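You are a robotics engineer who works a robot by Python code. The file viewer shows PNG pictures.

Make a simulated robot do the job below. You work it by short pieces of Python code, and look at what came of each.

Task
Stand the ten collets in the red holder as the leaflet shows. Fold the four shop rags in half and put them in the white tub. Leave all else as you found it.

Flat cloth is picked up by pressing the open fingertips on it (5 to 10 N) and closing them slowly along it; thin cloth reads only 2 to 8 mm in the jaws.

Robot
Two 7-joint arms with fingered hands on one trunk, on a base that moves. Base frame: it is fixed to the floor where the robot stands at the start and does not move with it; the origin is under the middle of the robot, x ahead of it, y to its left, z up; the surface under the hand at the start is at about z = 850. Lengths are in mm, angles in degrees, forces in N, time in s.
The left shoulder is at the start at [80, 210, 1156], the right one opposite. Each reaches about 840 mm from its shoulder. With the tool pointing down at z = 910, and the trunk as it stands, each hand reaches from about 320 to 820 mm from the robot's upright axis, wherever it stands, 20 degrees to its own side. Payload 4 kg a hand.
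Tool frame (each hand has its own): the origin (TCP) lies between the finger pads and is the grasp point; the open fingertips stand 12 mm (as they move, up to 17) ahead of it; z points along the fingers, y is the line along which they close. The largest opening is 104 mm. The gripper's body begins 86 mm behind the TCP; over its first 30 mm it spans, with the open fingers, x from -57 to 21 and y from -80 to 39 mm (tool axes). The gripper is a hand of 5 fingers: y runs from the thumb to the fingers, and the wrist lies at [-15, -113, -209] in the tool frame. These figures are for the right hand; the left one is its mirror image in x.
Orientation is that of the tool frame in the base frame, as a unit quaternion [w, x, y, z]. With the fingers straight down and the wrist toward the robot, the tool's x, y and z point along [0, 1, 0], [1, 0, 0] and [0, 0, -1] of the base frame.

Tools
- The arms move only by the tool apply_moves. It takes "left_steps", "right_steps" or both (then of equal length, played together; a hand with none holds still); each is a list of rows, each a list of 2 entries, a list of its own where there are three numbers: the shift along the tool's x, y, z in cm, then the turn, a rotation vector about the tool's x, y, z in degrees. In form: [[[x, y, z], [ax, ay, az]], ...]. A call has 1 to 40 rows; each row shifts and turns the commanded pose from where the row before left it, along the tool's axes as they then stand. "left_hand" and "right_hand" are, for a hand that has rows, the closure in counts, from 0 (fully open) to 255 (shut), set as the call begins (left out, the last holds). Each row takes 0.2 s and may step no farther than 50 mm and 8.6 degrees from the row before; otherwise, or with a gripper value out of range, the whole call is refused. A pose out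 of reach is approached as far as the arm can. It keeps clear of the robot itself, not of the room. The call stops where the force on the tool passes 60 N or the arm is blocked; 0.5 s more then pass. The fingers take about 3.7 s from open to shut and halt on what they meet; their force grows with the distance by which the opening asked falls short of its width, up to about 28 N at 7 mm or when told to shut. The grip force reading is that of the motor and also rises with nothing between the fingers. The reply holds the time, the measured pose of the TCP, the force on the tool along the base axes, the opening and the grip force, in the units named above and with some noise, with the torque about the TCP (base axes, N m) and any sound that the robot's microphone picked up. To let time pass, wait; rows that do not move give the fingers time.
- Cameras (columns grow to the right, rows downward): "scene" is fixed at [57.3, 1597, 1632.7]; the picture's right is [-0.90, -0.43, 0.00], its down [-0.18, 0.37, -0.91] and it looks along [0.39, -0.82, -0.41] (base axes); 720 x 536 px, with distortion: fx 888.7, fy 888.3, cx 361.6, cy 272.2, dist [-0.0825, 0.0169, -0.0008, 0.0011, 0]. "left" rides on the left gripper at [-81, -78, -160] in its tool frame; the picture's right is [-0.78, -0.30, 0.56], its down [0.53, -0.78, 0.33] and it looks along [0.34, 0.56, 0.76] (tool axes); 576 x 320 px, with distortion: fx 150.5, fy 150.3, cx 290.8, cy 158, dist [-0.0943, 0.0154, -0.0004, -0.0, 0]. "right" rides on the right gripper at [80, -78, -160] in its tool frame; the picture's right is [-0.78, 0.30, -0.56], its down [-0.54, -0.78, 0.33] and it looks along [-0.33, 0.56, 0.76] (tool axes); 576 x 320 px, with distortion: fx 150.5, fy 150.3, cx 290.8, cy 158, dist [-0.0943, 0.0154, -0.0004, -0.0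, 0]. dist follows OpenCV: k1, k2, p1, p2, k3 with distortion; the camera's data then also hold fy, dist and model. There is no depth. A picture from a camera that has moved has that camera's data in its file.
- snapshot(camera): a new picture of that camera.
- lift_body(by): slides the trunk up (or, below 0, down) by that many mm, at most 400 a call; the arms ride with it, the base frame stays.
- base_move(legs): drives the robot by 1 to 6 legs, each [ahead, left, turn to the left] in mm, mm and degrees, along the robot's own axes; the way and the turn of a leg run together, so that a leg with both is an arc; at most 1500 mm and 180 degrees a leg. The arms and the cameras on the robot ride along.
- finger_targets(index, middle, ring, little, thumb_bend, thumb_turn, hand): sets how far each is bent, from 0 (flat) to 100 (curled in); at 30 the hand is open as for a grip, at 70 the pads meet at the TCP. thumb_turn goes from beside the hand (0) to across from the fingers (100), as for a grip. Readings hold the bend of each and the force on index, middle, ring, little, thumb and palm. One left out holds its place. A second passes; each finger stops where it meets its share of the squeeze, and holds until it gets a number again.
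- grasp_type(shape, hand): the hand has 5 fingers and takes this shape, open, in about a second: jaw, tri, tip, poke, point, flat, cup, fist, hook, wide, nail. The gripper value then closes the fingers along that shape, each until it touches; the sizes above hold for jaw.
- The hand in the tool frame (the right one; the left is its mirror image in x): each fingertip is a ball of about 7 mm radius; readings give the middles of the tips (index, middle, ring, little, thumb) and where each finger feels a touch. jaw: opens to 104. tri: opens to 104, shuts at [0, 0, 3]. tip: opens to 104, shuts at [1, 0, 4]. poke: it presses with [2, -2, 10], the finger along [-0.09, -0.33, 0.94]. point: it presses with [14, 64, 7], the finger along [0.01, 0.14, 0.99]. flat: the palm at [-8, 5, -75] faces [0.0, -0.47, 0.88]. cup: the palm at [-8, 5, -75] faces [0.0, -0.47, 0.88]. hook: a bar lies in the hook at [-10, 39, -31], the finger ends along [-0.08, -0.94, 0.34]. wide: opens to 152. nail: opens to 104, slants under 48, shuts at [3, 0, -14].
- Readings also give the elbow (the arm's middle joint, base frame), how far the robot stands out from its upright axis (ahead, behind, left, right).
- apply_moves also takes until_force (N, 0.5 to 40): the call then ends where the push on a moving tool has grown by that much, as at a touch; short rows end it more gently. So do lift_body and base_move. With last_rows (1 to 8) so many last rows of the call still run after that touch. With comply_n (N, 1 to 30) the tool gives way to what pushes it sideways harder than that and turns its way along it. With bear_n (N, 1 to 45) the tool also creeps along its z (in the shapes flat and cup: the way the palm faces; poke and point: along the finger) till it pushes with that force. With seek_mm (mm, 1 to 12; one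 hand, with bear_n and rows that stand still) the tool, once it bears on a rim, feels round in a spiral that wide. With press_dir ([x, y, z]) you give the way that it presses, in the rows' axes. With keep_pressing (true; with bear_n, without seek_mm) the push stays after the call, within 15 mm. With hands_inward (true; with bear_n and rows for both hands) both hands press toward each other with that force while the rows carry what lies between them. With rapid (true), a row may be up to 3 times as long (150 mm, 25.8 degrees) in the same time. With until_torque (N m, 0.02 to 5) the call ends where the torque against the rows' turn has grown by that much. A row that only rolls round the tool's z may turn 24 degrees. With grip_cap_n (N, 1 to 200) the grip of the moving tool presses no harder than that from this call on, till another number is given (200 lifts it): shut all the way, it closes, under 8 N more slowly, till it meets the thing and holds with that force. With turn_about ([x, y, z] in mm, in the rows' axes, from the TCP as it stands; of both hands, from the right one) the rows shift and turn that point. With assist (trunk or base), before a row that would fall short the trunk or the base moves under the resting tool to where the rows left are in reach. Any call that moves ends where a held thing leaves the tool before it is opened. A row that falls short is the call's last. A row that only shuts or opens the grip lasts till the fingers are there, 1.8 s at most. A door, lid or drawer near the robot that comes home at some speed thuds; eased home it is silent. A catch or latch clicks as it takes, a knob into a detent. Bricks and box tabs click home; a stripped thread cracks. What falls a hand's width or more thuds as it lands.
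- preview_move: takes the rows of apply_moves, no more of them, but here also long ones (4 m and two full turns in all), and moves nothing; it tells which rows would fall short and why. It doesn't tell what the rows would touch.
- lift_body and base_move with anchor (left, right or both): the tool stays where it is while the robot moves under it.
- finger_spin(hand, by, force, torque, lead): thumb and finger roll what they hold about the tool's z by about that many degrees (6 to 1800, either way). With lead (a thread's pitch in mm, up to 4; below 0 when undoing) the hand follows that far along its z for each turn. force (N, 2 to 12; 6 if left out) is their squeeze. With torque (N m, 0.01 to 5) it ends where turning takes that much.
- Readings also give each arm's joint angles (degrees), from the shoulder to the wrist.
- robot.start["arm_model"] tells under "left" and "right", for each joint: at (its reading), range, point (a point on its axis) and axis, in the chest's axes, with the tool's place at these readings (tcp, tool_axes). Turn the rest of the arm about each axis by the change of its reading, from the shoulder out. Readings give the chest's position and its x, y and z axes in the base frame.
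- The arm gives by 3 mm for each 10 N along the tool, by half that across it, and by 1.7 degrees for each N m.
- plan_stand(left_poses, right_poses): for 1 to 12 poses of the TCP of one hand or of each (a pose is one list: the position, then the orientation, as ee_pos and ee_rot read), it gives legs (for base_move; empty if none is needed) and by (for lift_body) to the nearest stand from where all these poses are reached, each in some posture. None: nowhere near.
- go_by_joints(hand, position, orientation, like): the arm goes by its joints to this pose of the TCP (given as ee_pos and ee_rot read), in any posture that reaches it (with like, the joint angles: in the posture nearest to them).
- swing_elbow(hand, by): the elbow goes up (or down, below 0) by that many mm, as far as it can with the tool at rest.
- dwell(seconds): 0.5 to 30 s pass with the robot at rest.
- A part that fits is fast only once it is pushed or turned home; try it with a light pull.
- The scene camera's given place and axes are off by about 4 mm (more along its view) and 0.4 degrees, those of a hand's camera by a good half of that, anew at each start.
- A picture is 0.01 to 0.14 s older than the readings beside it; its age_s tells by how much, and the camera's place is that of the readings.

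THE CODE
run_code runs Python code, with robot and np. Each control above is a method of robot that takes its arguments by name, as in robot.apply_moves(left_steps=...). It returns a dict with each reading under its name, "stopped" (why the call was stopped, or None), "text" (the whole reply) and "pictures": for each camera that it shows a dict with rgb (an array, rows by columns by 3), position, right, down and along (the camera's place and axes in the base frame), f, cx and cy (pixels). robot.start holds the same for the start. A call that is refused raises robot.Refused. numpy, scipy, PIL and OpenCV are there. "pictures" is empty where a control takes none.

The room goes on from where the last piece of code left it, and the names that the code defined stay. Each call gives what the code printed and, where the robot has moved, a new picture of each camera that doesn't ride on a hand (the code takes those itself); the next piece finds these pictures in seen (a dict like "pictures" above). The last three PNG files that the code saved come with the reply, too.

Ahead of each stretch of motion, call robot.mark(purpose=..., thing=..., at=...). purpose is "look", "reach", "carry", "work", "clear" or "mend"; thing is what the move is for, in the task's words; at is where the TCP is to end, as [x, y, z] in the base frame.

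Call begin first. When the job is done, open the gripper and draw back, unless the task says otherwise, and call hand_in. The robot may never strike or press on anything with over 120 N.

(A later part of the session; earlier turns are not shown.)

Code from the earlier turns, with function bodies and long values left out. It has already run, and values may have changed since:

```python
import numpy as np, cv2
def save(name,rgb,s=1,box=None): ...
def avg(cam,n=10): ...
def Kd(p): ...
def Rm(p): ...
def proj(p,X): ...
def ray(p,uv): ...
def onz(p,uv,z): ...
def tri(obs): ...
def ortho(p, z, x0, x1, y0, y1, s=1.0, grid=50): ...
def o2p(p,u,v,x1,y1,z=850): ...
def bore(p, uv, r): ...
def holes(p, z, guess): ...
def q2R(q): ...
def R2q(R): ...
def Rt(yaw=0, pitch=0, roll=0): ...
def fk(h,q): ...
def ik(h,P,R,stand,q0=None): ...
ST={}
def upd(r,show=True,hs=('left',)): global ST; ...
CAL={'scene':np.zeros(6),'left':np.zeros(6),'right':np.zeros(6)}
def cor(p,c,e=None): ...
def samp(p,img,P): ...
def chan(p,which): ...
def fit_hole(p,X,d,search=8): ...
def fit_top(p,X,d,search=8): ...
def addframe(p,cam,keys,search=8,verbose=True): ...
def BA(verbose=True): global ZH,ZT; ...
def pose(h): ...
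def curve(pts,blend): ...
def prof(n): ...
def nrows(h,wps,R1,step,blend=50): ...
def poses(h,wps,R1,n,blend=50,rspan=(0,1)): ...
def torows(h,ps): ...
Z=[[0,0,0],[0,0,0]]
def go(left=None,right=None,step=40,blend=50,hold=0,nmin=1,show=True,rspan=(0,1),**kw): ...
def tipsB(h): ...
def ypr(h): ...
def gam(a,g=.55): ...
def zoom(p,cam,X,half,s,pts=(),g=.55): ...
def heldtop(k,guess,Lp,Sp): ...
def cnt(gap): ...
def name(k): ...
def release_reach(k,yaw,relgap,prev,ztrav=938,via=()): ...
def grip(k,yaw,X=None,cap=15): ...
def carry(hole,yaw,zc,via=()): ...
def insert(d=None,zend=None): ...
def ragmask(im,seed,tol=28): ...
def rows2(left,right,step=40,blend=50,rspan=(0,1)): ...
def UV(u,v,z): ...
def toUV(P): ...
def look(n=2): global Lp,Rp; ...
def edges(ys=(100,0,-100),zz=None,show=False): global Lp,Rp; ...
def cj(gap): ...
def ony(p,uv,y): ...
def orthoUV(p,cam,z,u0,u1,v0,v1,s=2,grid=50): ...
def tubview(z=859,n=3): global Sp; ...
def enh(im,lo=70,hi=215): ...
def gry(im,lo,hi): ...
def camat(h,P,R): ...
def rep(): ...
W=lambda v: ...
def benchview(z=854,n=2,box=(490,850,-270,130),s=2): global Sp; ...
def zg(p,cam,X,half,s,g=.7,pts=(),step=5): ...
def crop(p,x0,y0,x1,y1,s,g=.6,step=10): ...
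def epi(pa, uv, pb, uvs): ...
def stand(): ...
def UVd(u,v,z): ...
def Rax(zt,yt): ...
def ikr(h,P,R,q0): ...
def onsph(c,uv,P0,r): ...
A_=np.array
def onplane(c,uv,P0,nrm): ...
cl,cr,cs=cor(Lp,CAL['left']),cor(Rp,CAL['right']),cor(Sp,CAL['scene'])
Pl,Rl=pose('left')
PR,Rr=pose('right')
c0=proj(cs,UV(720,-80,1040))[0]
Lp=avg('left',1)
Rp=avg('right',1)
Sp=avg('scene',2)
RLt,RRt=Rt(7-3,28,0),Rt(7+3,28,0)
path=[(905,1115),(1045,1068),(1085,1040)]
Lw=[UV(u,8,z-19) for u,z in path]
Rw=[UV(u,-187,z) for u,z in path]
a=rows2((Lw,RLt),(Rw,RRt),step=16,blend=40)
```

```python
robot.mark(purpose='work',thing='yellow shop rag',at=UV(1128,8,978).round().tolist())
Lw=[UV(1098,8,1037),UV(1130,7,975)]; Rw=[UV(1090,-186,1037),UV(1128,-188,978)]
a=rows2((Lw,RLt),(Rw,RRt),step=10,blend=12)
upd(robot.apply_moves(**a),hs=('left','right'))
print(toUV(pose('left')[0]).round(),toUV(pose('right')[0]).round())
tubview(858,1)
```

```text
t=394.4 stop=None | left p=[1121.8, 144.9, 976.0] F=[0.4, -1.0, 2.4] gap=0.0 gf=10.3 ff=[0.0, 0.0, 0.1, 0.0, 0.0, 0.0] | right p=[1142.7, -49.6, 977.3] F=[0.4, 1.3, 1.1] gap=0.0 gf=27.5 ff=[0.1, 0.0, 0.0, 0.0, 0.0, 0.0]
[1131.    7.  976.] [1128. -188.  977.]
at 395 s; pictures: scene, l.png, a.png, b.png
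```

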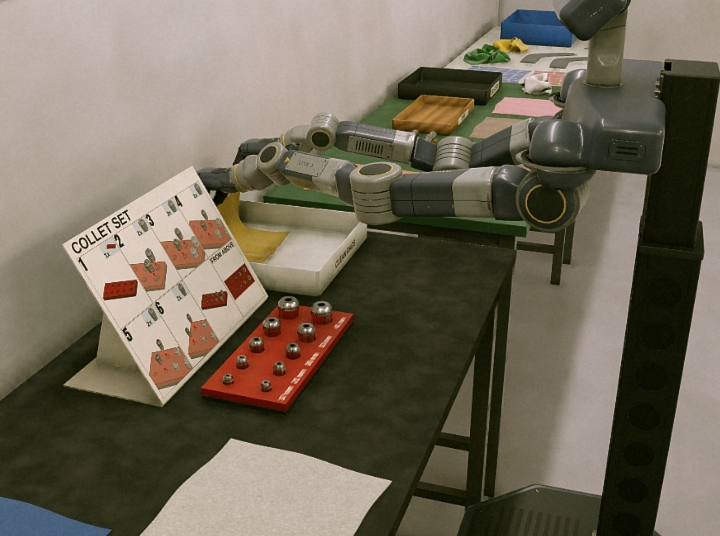

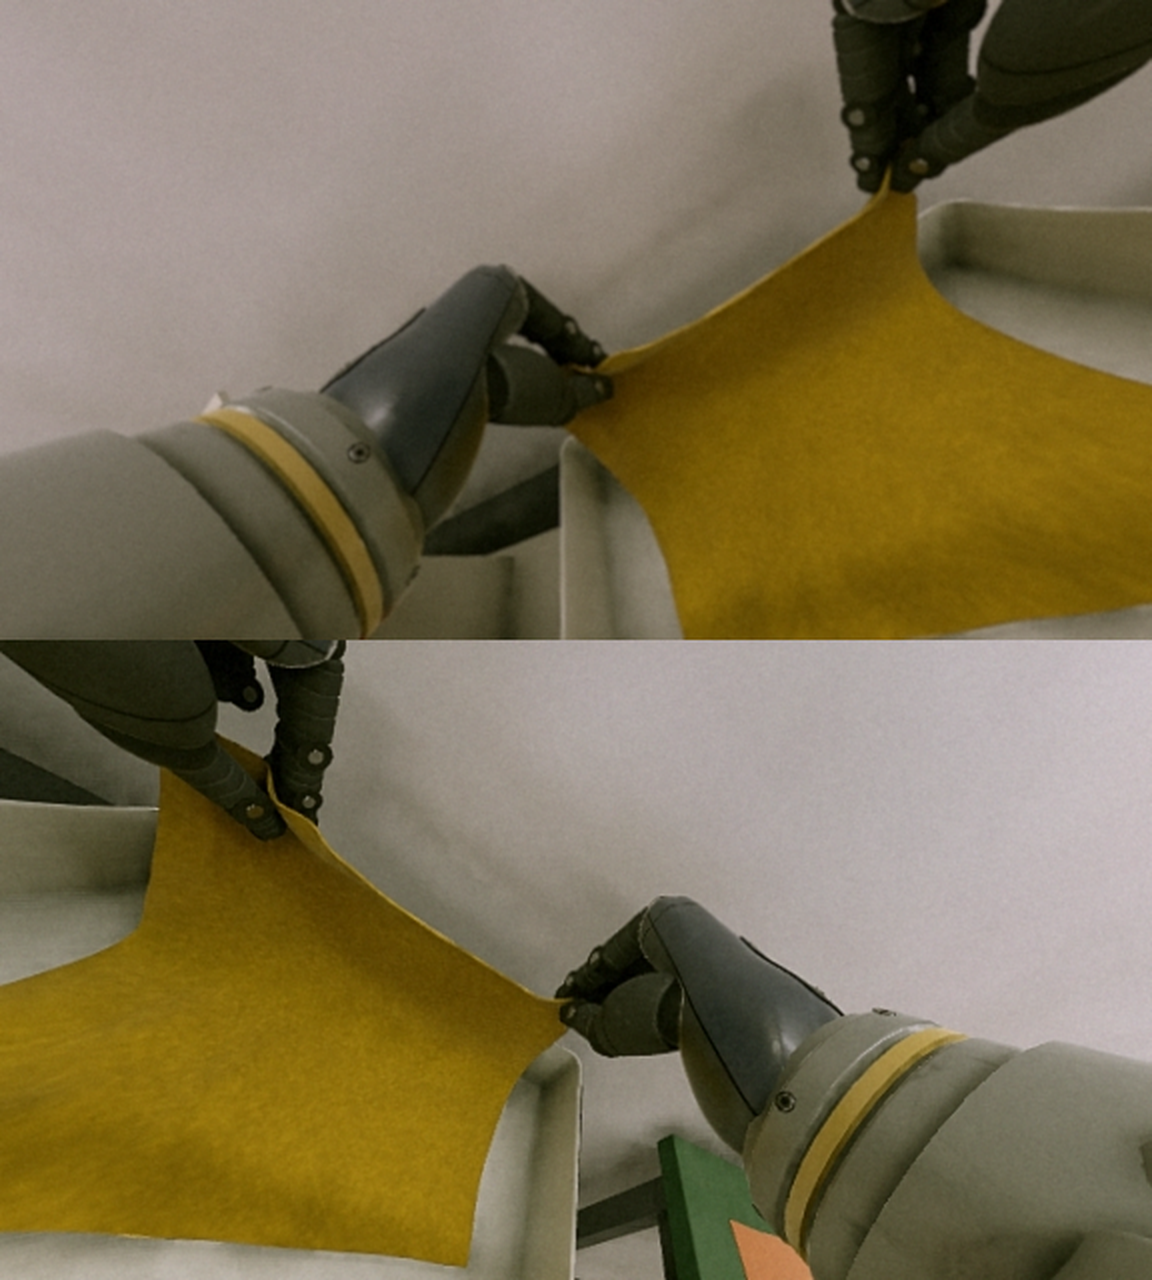

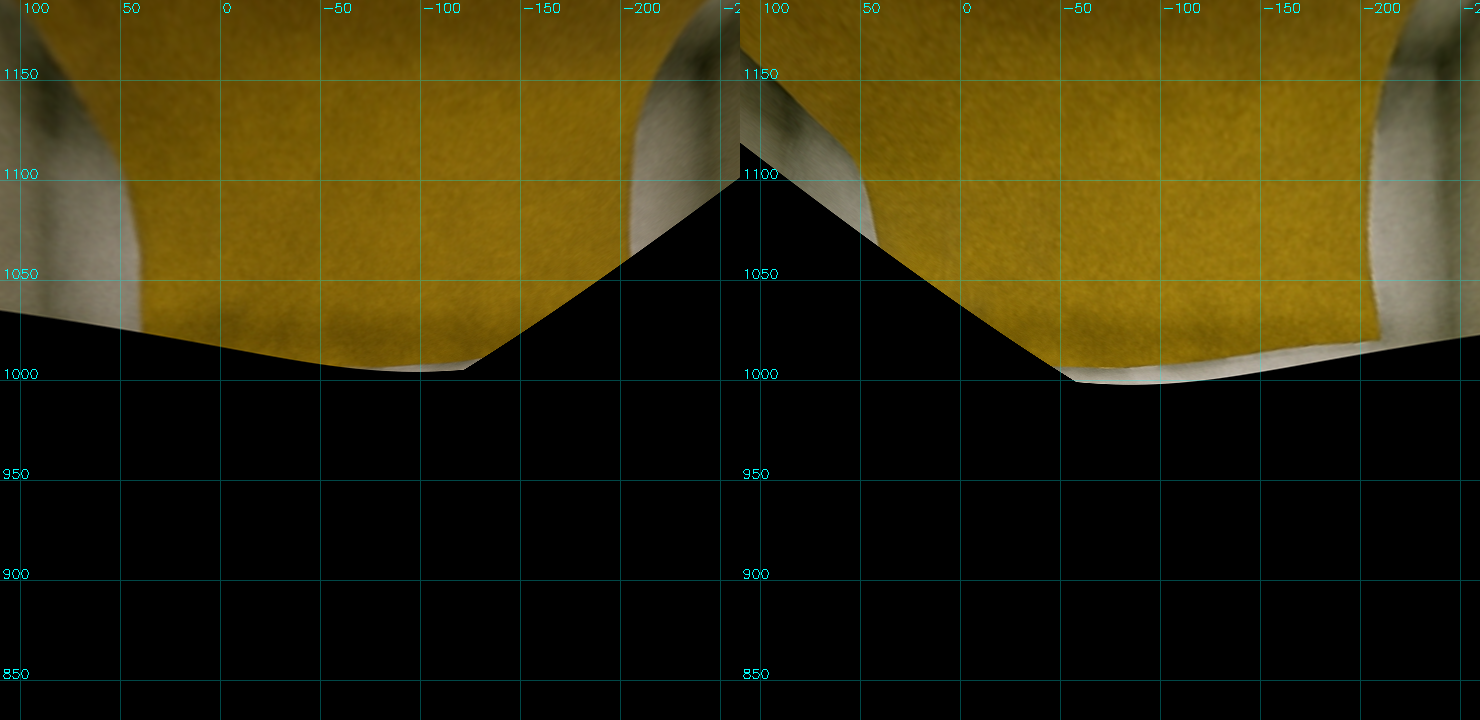

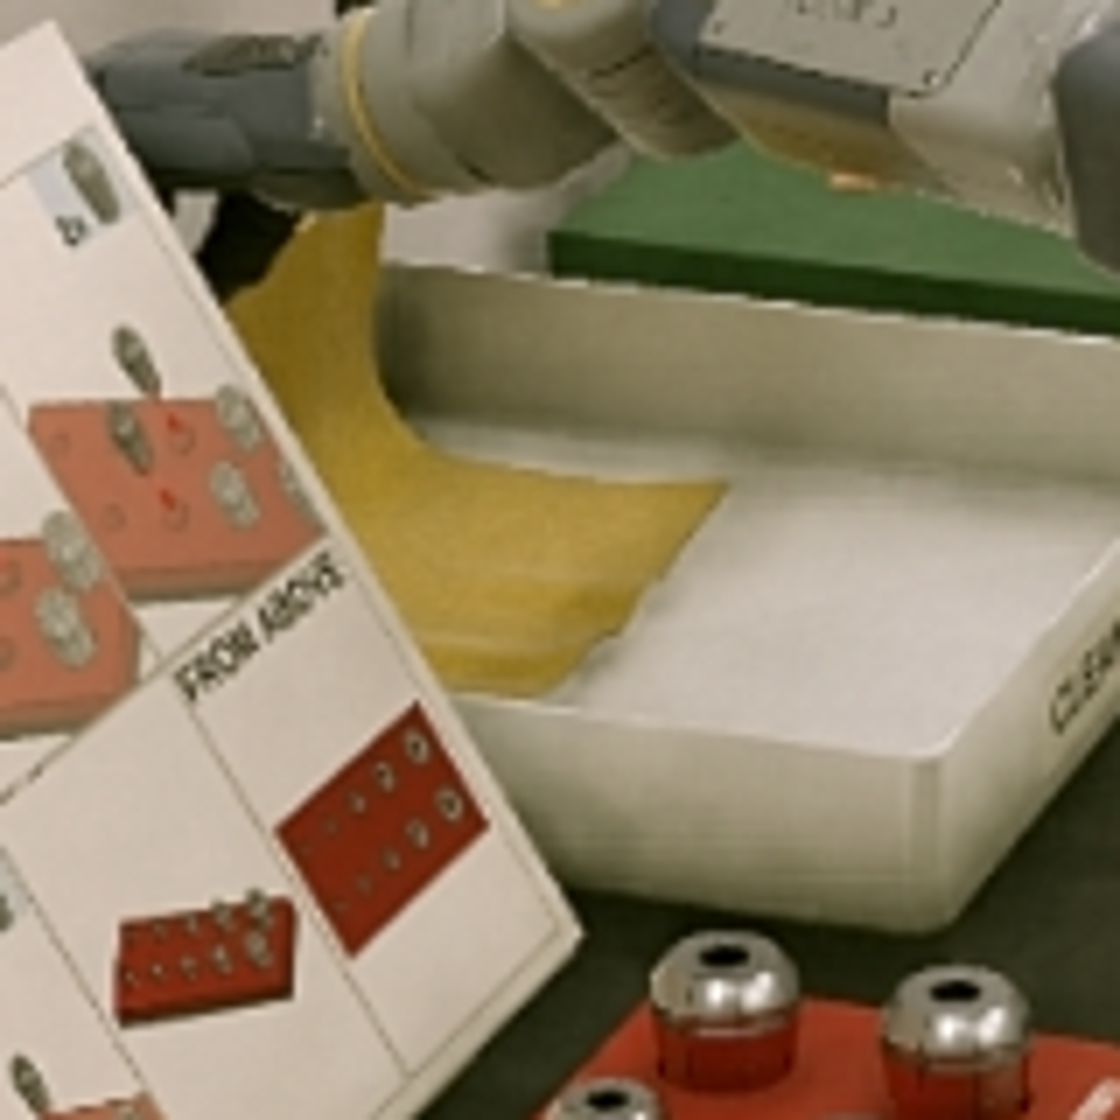

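```python
robot.mark(purpose='work',thing='yellow shop rag',at=UV(1035,2,892).round().tolist())
Lw=[UV(1075,4,938),UV(1038,2,895)]; Rw=[UV(1083,-190,938),UV(1048,-192,895)]
a=rows2((Lw,Rt(7+2,30,0)),(Rw,Rt(7+4,30,0)),step=12,blend=30)
upd(robot.apply_moves(**a),hs=('left','right'))
print(toUV(pose('left')[0]).round(),toUV(pose('right')[0]).round(),toUV(ST['left_elbow']).round(),toUV(ST['right_elbow']).round())
tubview(858,2)
```

```text
t=398.1 stop=None | left p=[1030.2, 127.9, 894.3] F=[-0.7, 2.7, 4.1] gap=0.0 gf=9.8 ff=[0.1, 0.0, 0.0, 0.0, 0.1, 0.0] | right p=[1063.7, -63.3, 895.4] F=[0.0, 1.7, 2.1] gap=0.0 gf=28.4 ff=[0.0, 0.0, 0.1, 0.0, 0.0, 0.1]
[1.038e+03 1.000e+00 8.940e+02] [1048. -192.  895.] [ 661.  248. 1085.] [ 567. -315.  951.]
at 398 s; pictures: scene, l.png, a.png, b.png
```

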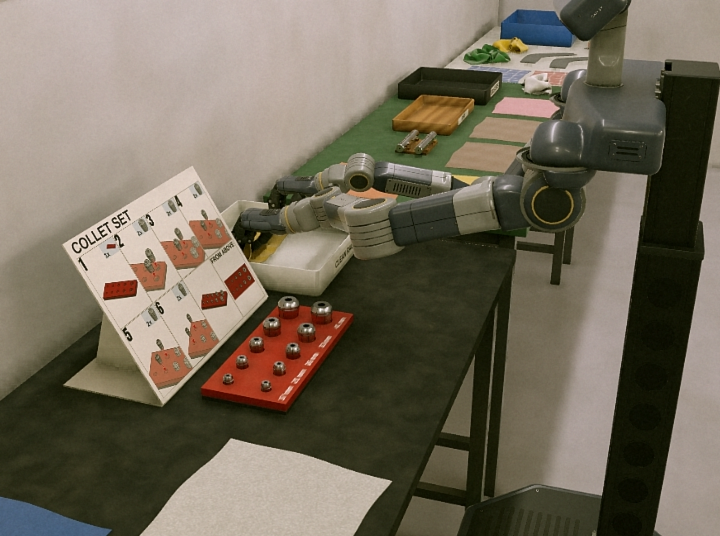

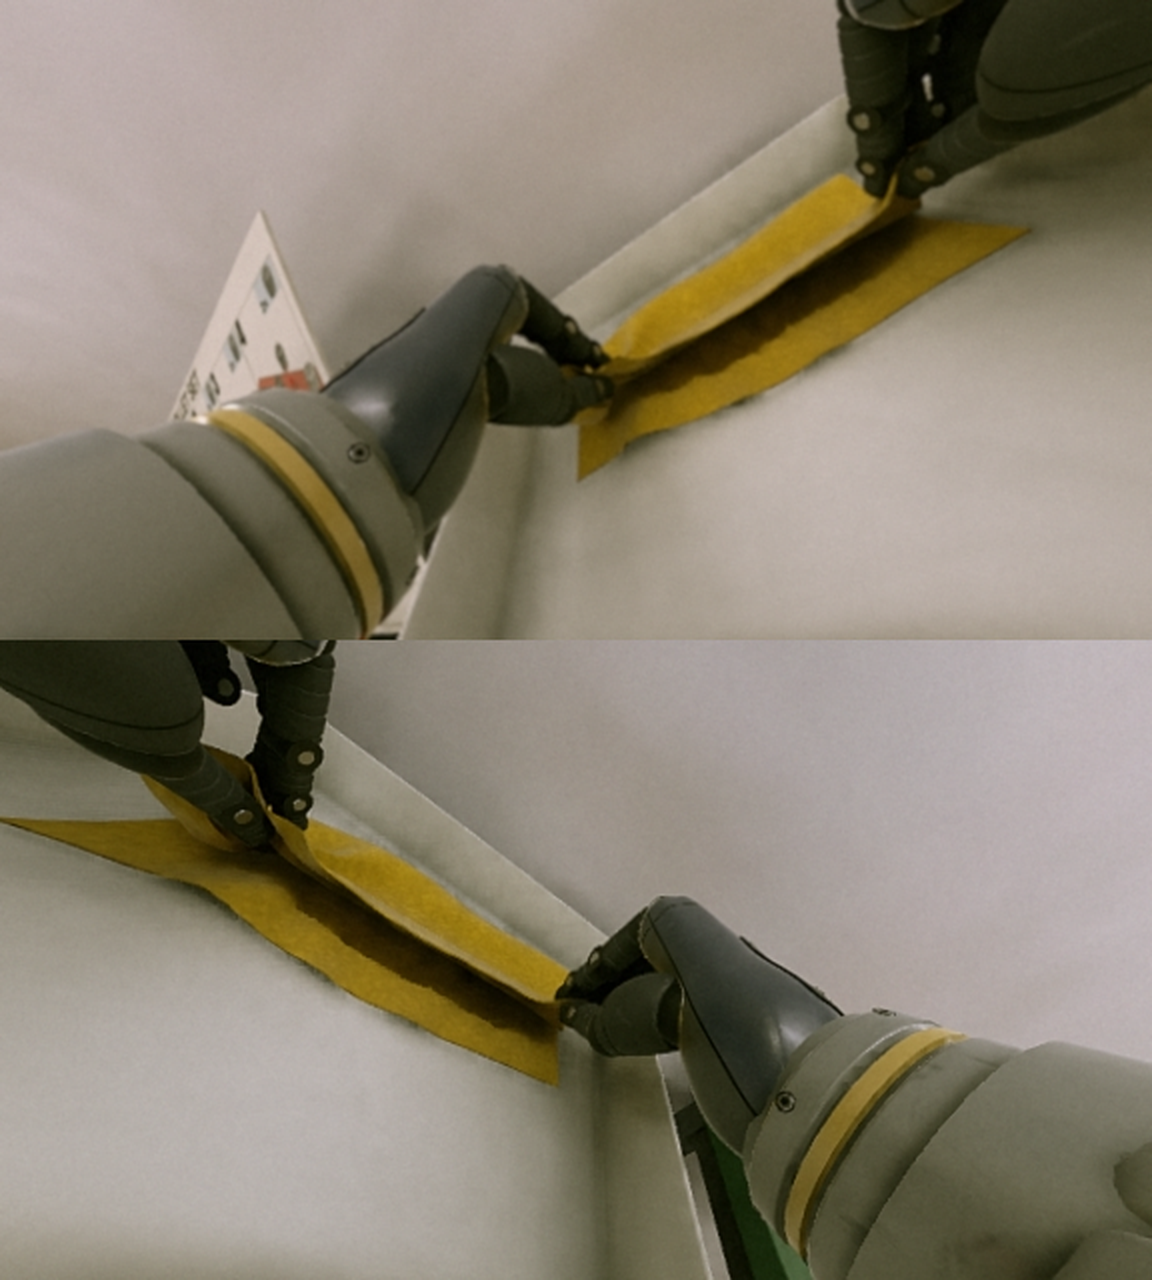

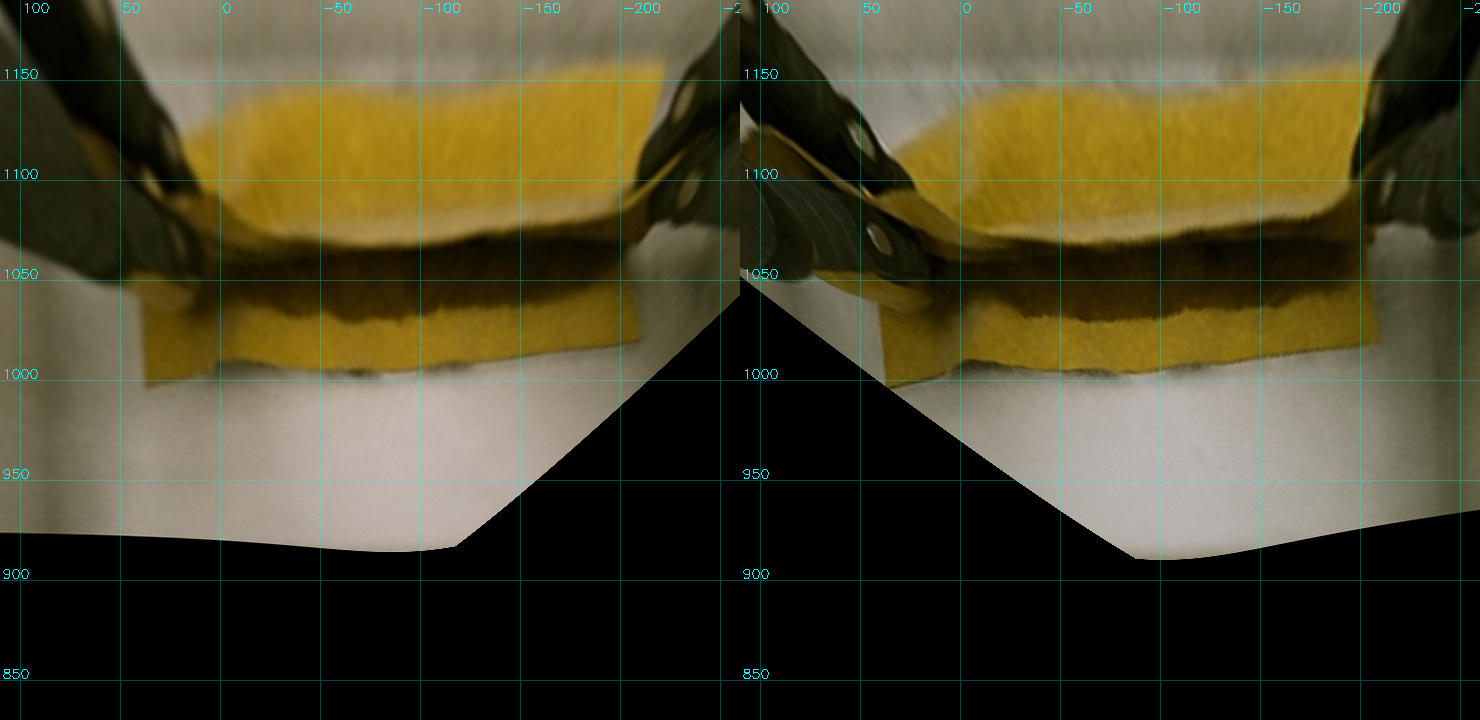

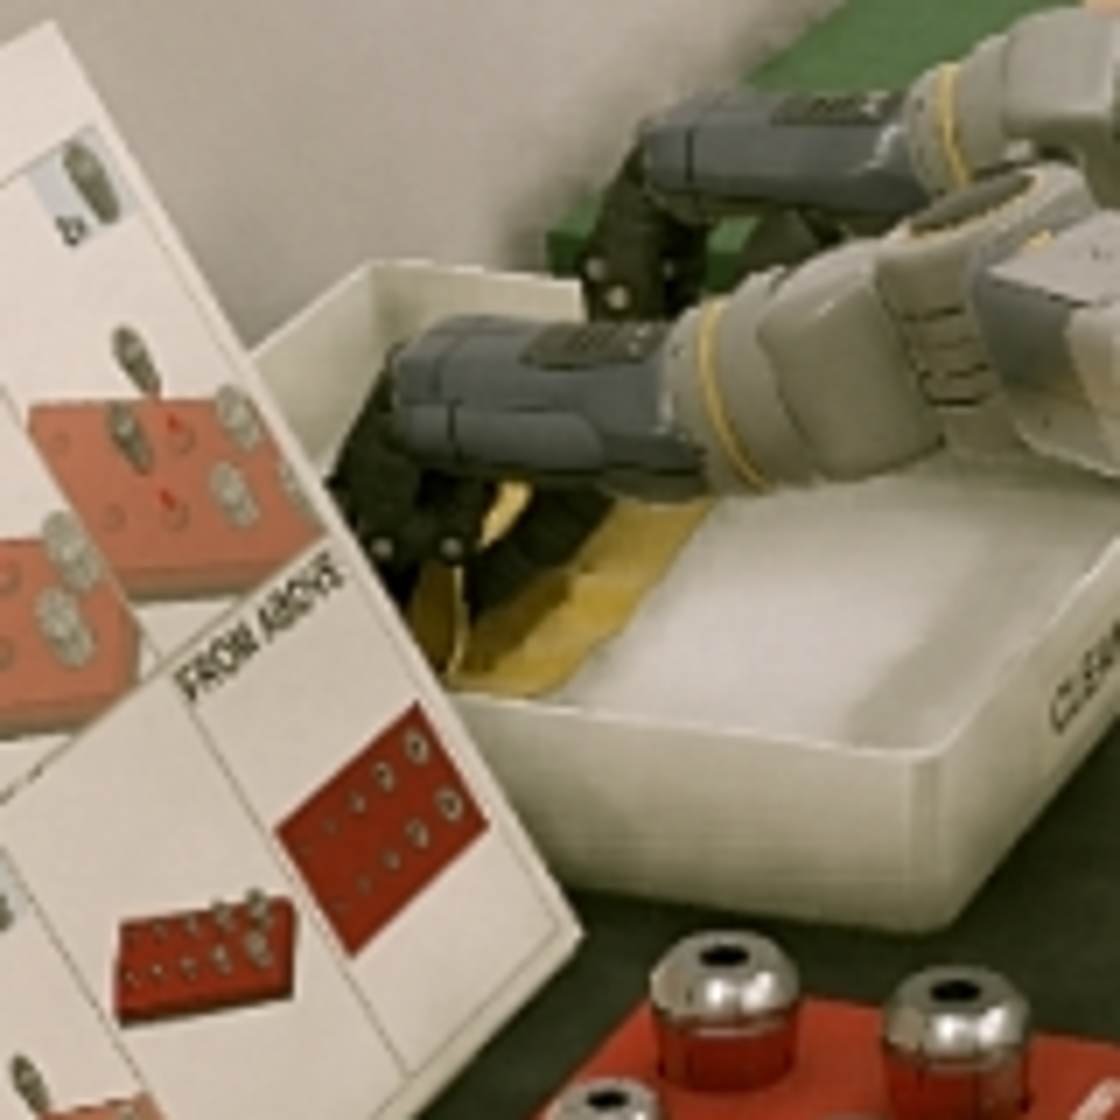

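```python
robot.mark(purpose='work',thing='yellow shop rag',at=UV(1022,0,880).round().tolist())
a=rows2(([UV(1021,0,881)],Rt(7+4,34,0)),([UV(1029,-193,881)],Rt(7+5,34,0)),step=8)
upd(robot.apply_moves(**a),hs=('left','right'))
robot.mark(purpose='clear',thing='yellow shop rag',at=UV(960,10,990).round().tolist())
upd(robot.apply_moves(left_steps=[Z]*4,right_steps=[Z]*4,left_hand=cj(22),right_hand=cj(22),grip_cap_n=200),hs=('left','right'))
tubview(861,2)
```

```text
t=399.3 stop=None | left p=[1013.2, 124.2, 881.2] F=[-0.1, -0.9, 4.2] gap=0.0 gf=10.0 ff=[0.1, 0.0, 0.0, 0.0, 0.1, 0.1] | right p=[1044.6, -65.7, 881.9] F=[0.2, 0.9, 0.7] gap=0.0 gf=21.2 ff=[0.1, 0.0, 0.1, 0.2, 0.0, 0.0]
t=400.8 stop=None | left p=[1013.3, 124.5, 881.4] F=[-0.2, -0.3, 4.3] gap=22.0 gf=0.0 ff=[0.1, 0.1, 0.1, 0.0, 0.1, 0.0] | right p=[1044.7, -65.9, 881.8] F=[0.3, -0.2, 0.7] gap=22.0 gf=0.1 ff=[0.0, 0.1, 0.0, 0.0, 0.0, 0.1]
at 401 s; pictures: scene, l.png, a.png, b.png
```

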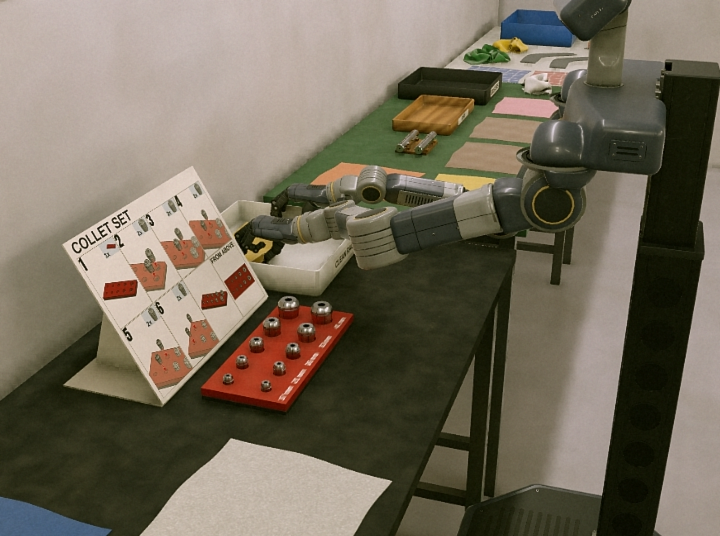

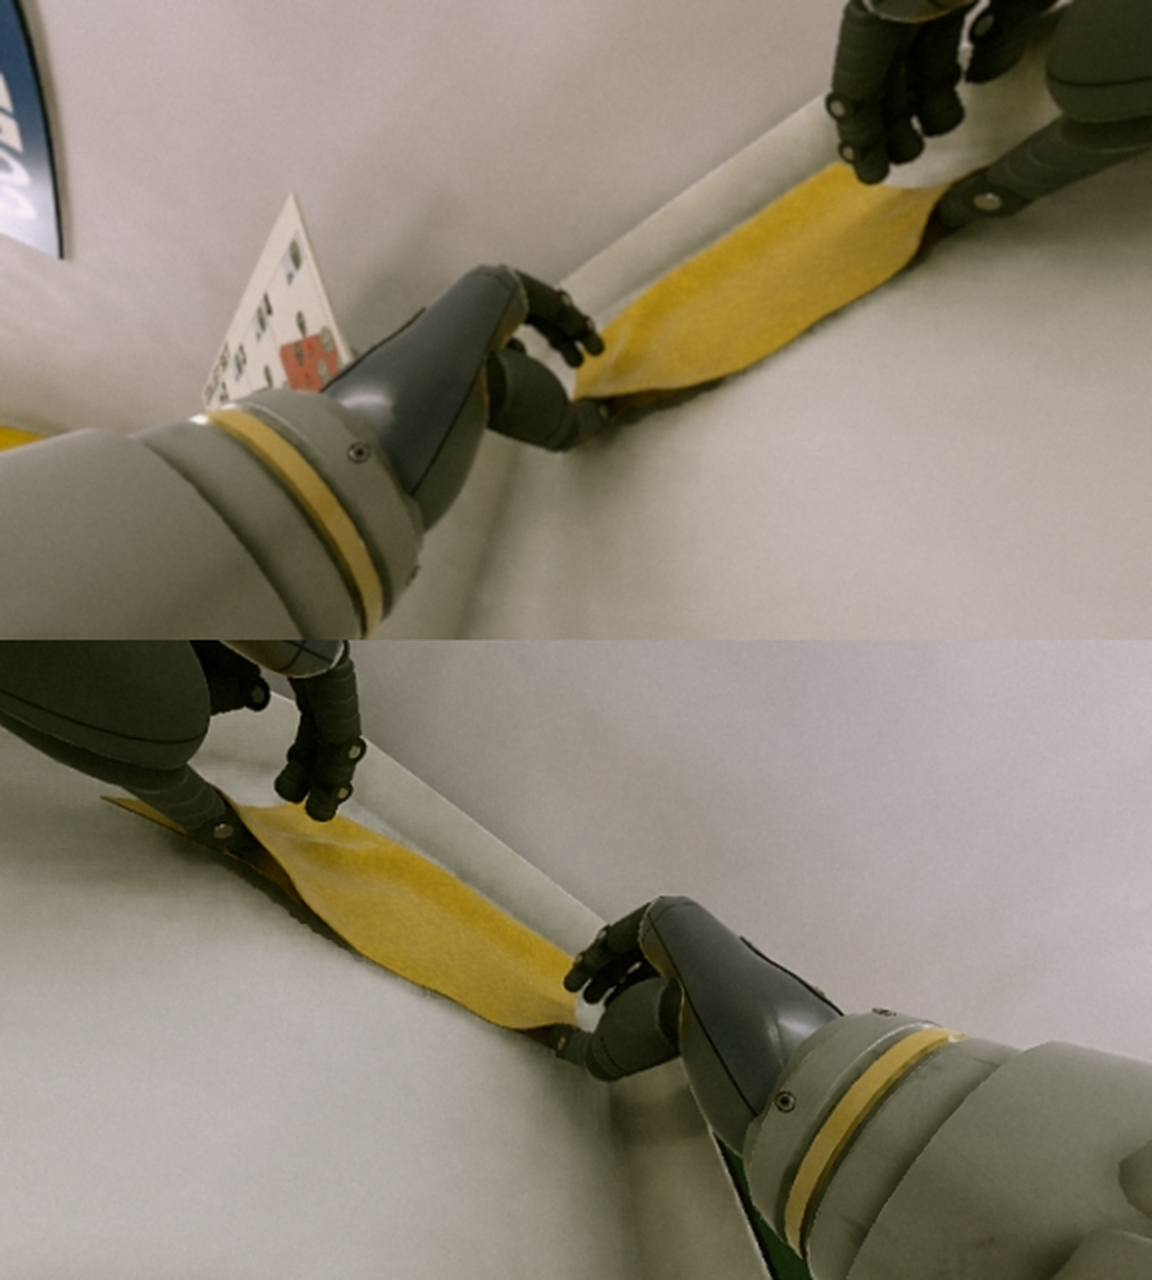

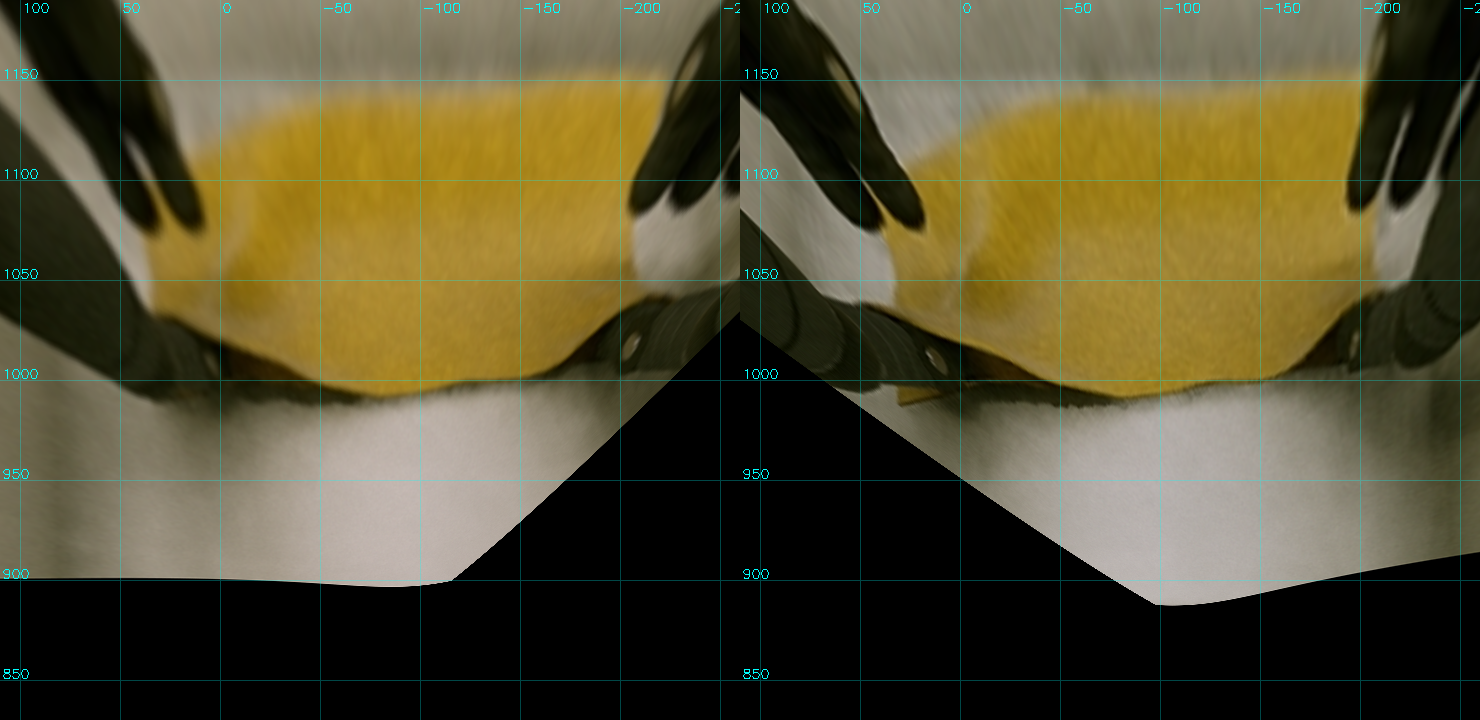

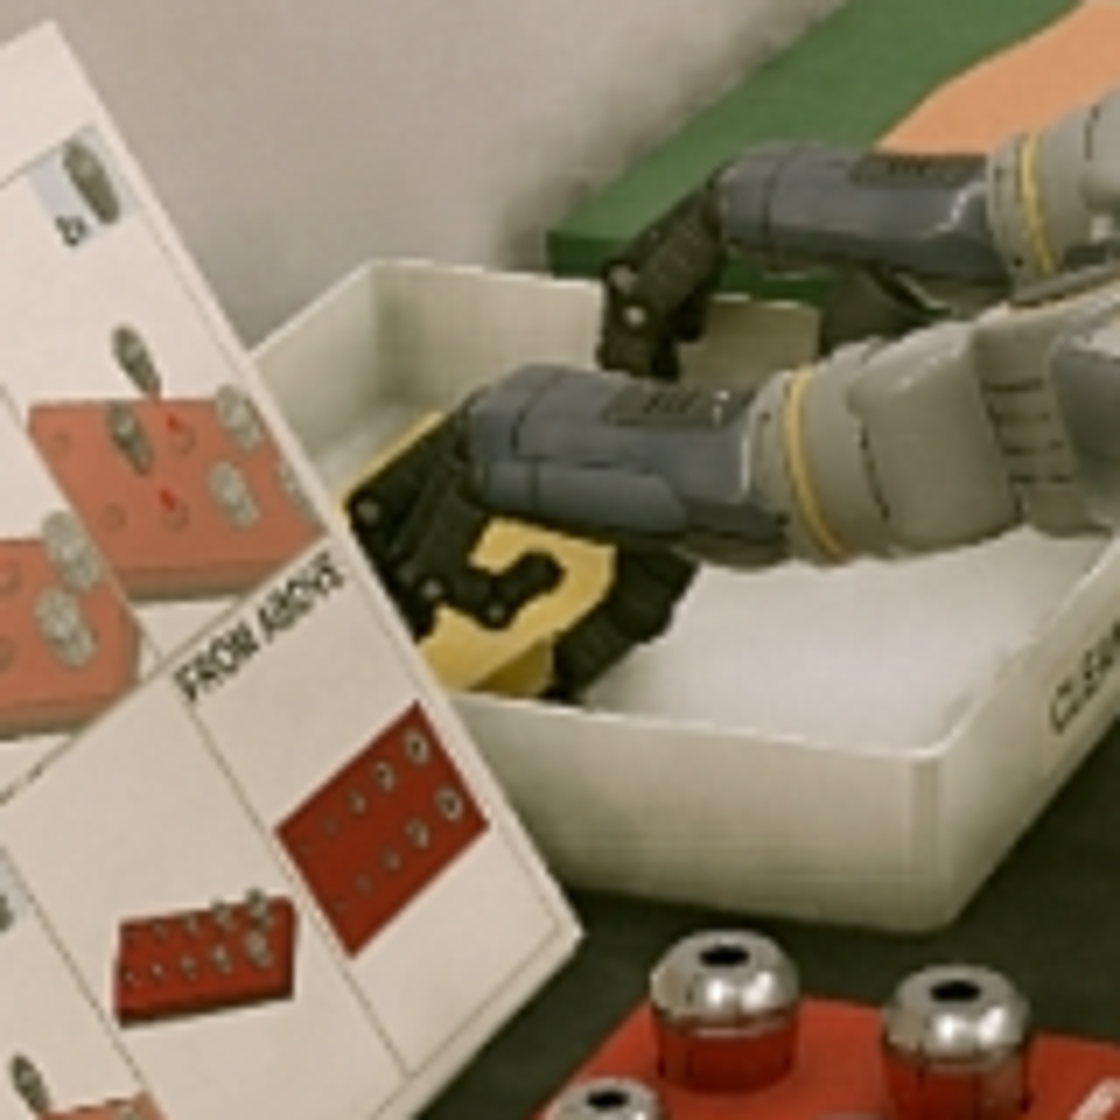

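```python
Lw=[UV(985,0,886),UV(960,8,1010)]; Rw=[UV(993,-193,886),UV(960,-197,1010)]
a=rows2((Lw,Rt(7,12,0)),(Rw,Rt(7,12,0)),step=16,blend=14,rspan=(.3,1))
upd(robot.apply_moves(**a),hs=('left','right'))
tubview(862,3)
```

```text
t=403.7 stop=None | left p=[951.4, 124.3, 1009.2] F=[-0.6, 1.6, 2.0] gap=22.0 gf=0.1 ff=[0.0, 0.1, 0.0, 0.1, 0.0, 0.1] | right p=[976.6, -78.4, 1009.3] F=[-0.4, 0.2, 0.0] gap=22.0 gf=0.1 ff=[0.0, 0.0, 0.0, 0.0, 0.0, 0.0]
at 404 s; pictures: scene, l.png, a.png, b.png
```

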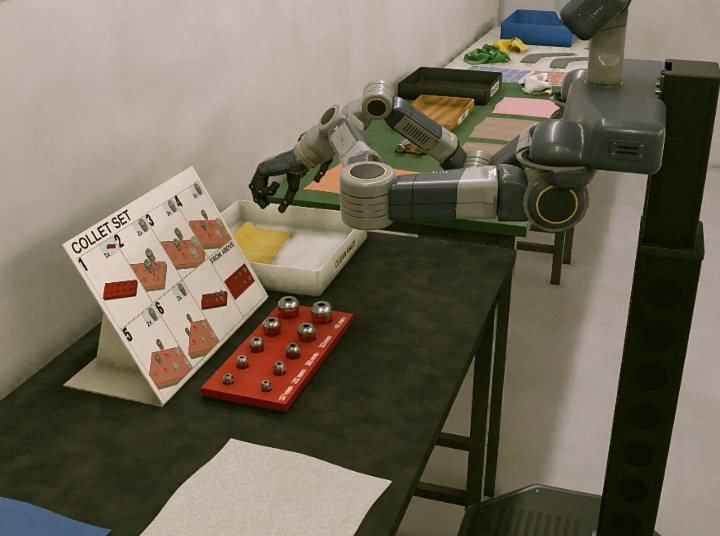

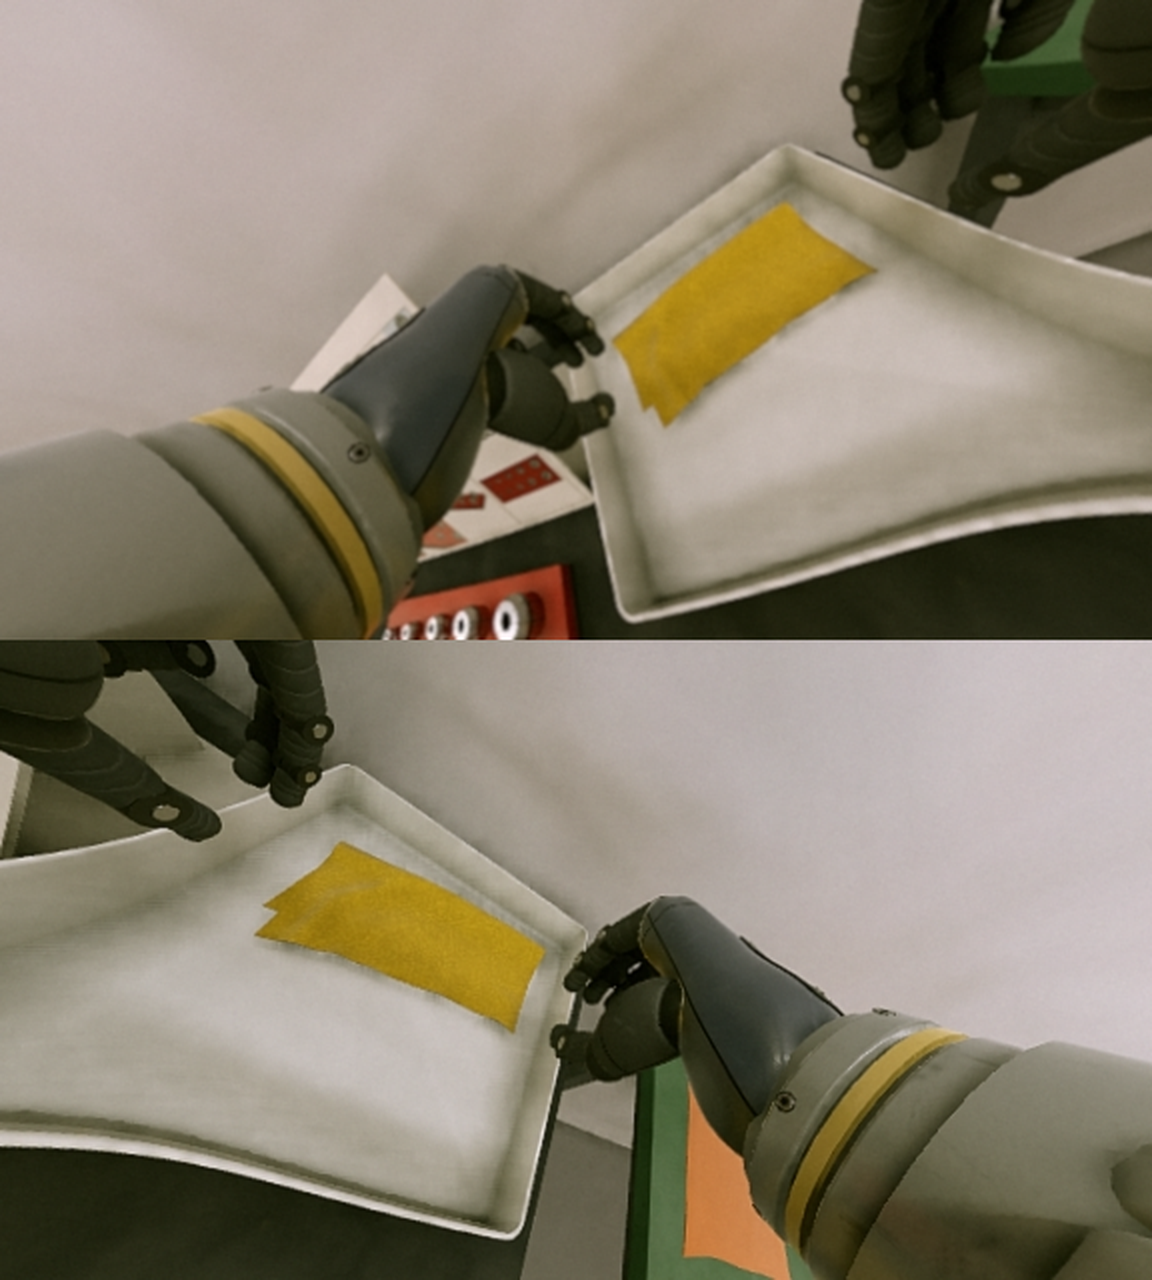

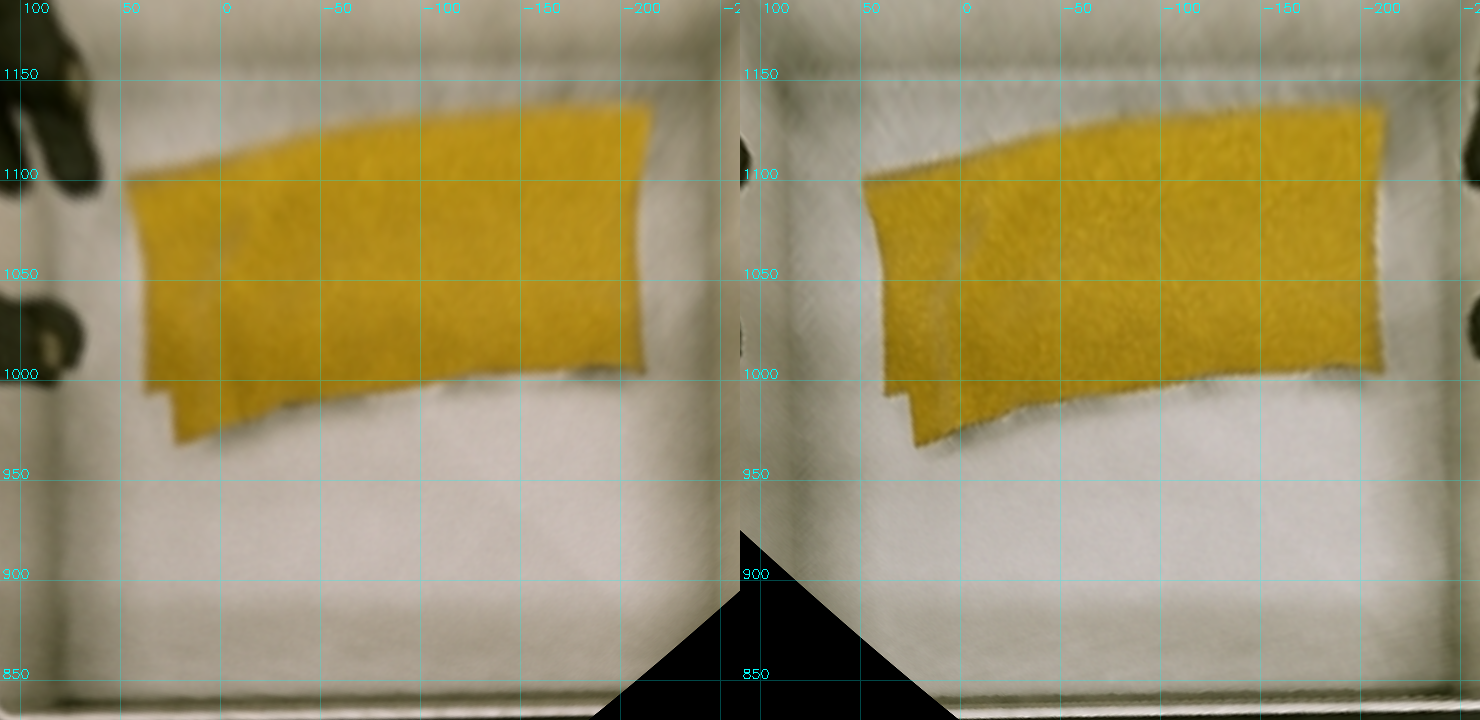

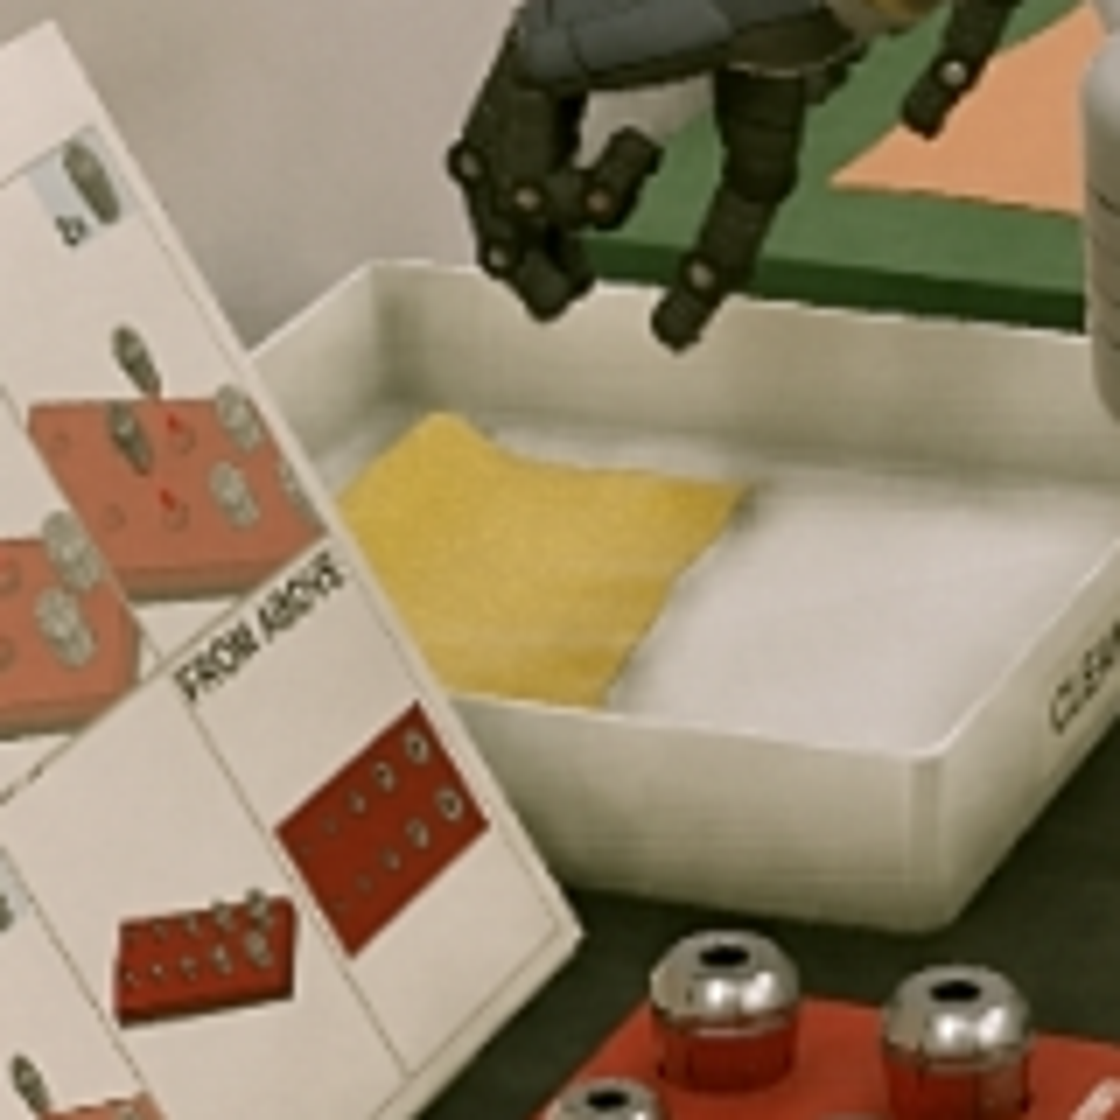

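```python
Sp=avg('scene',6); cs=cor(Sp,CAL['scene'])
save('a.png',crop(Sp,120,380,500,536,5,g=.7))
for nm,w in(('NR',(391.5,481)),('FR',(231,438)),('near',(350,535)),('far',(141,535)),('edge1',(392,535)),('edge2',(437,440)),('edge3',(475,345))):
    print(nm,toUV(onplane(cs,w,UV(0,0,852),A_([0,0,1.]))).round())
for bu in(-120,-60,0,60):
  for pit in(75,65):
    b=UV(bu,730,0); sd=(b[0],b[1],7,1156)
    for h,sg in(('left',1),('right',-1)):
        q0=[30,40,-50,100,10,-30,60] if h=='left' else [24,44,-47,69,7,-39,27]
        q,e,el=ik(h,UV(481,730+sg*108,850),Rt(7-sg*5,pit,0),sd,q0); print(bu,pit,h,q.round(),round(e,1),(toUV(el)-[bu,730,0]).round())
print(ST['left_joint angles'],ST['right_joint angles'],ST['stands out'])
```

```text
NR [526. 605. 852.]
FR [787. 582. 852.]
near [545. 731. 852.]
far [804. 818. 852.]
edge1 [493. 714. 852.]
edge2 [489. 489. 852.]
edge3 [494. 180. 852.]
-120 75 left [ 22.   6. -40.  69.  21.  39. -17.] 0.0 [ 90. 227. 857.]
-120 75 right [ 20.   6. -38.  69.  21.  39. -18.] 0.0 [  90. -229.  856.]
-120 65 left [ 23.   3. -38.  79.  29.  22. -27.] 0.0 [ 76. 221. 856.]
-120 65 right [ 20.   4. -36.  79.  30.  22. -28.] 0.0 [  77. -223.  856.]
-60 75 left [ 40.  -9. -46.  79.  -3.  39.  -4.] 0.0 [ 21. 179. 863.]
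-60 75 right [ 31.  -8. -40.  79.   2.  39.  -8.] 0.0 [  23. -193.  861.]
-60 65 left [ 43. -13. -46.  89. -11.  22.   2.] 0.0 [  7. 163. 868.]
-60 65 right [ 35. -12. -41.  89.  -1.  22.  -7.] 0.0 [   9. -180.  865.]
0 75 left [ 31. -21. -31.  87. -14.  43.   3.] 0.0 [-35. 153. 883.]
0 75 right [ 23. -20. -28.  87.  -8.  42.  -2.] 0.0 [ -35. -173.  880.]
0 65 left [ 29. -25. -30.  97. -20.  27.   7.] 0.0 [-50. 148. 891.]
0 65 right [ 23. -23. -27.  97. -10.  26.  -1.] 0.0 [ -49. -169.  887.]
60 75 left [ 23. -32. -22.  93. -17.  49.   4.] 0.0 [-85. 147. 911.]
60 75 right [ 16. -30. -20.  93.  -9.  48.  -2.] 0.0 [ -86. -172.  907.]
60 65 left [ 22. -36. -22. 102. -20.  33.   7.] 0.0 [-102.  145.  924.]
60 65 right [ 15. -34. -20. 102. -11.  32.  -2.] 0.0 [-102. -169.  919.]
[13.0, 89.3, -82.7, 71.5, 44.3, -71.7, 63.0] [23.5, 60.8, -39.9, 81.7, 22.6, -81.5, 22.8] [720.0, 270.0, 360.0, 400.0]
at 404 s; pictures: a.png
```

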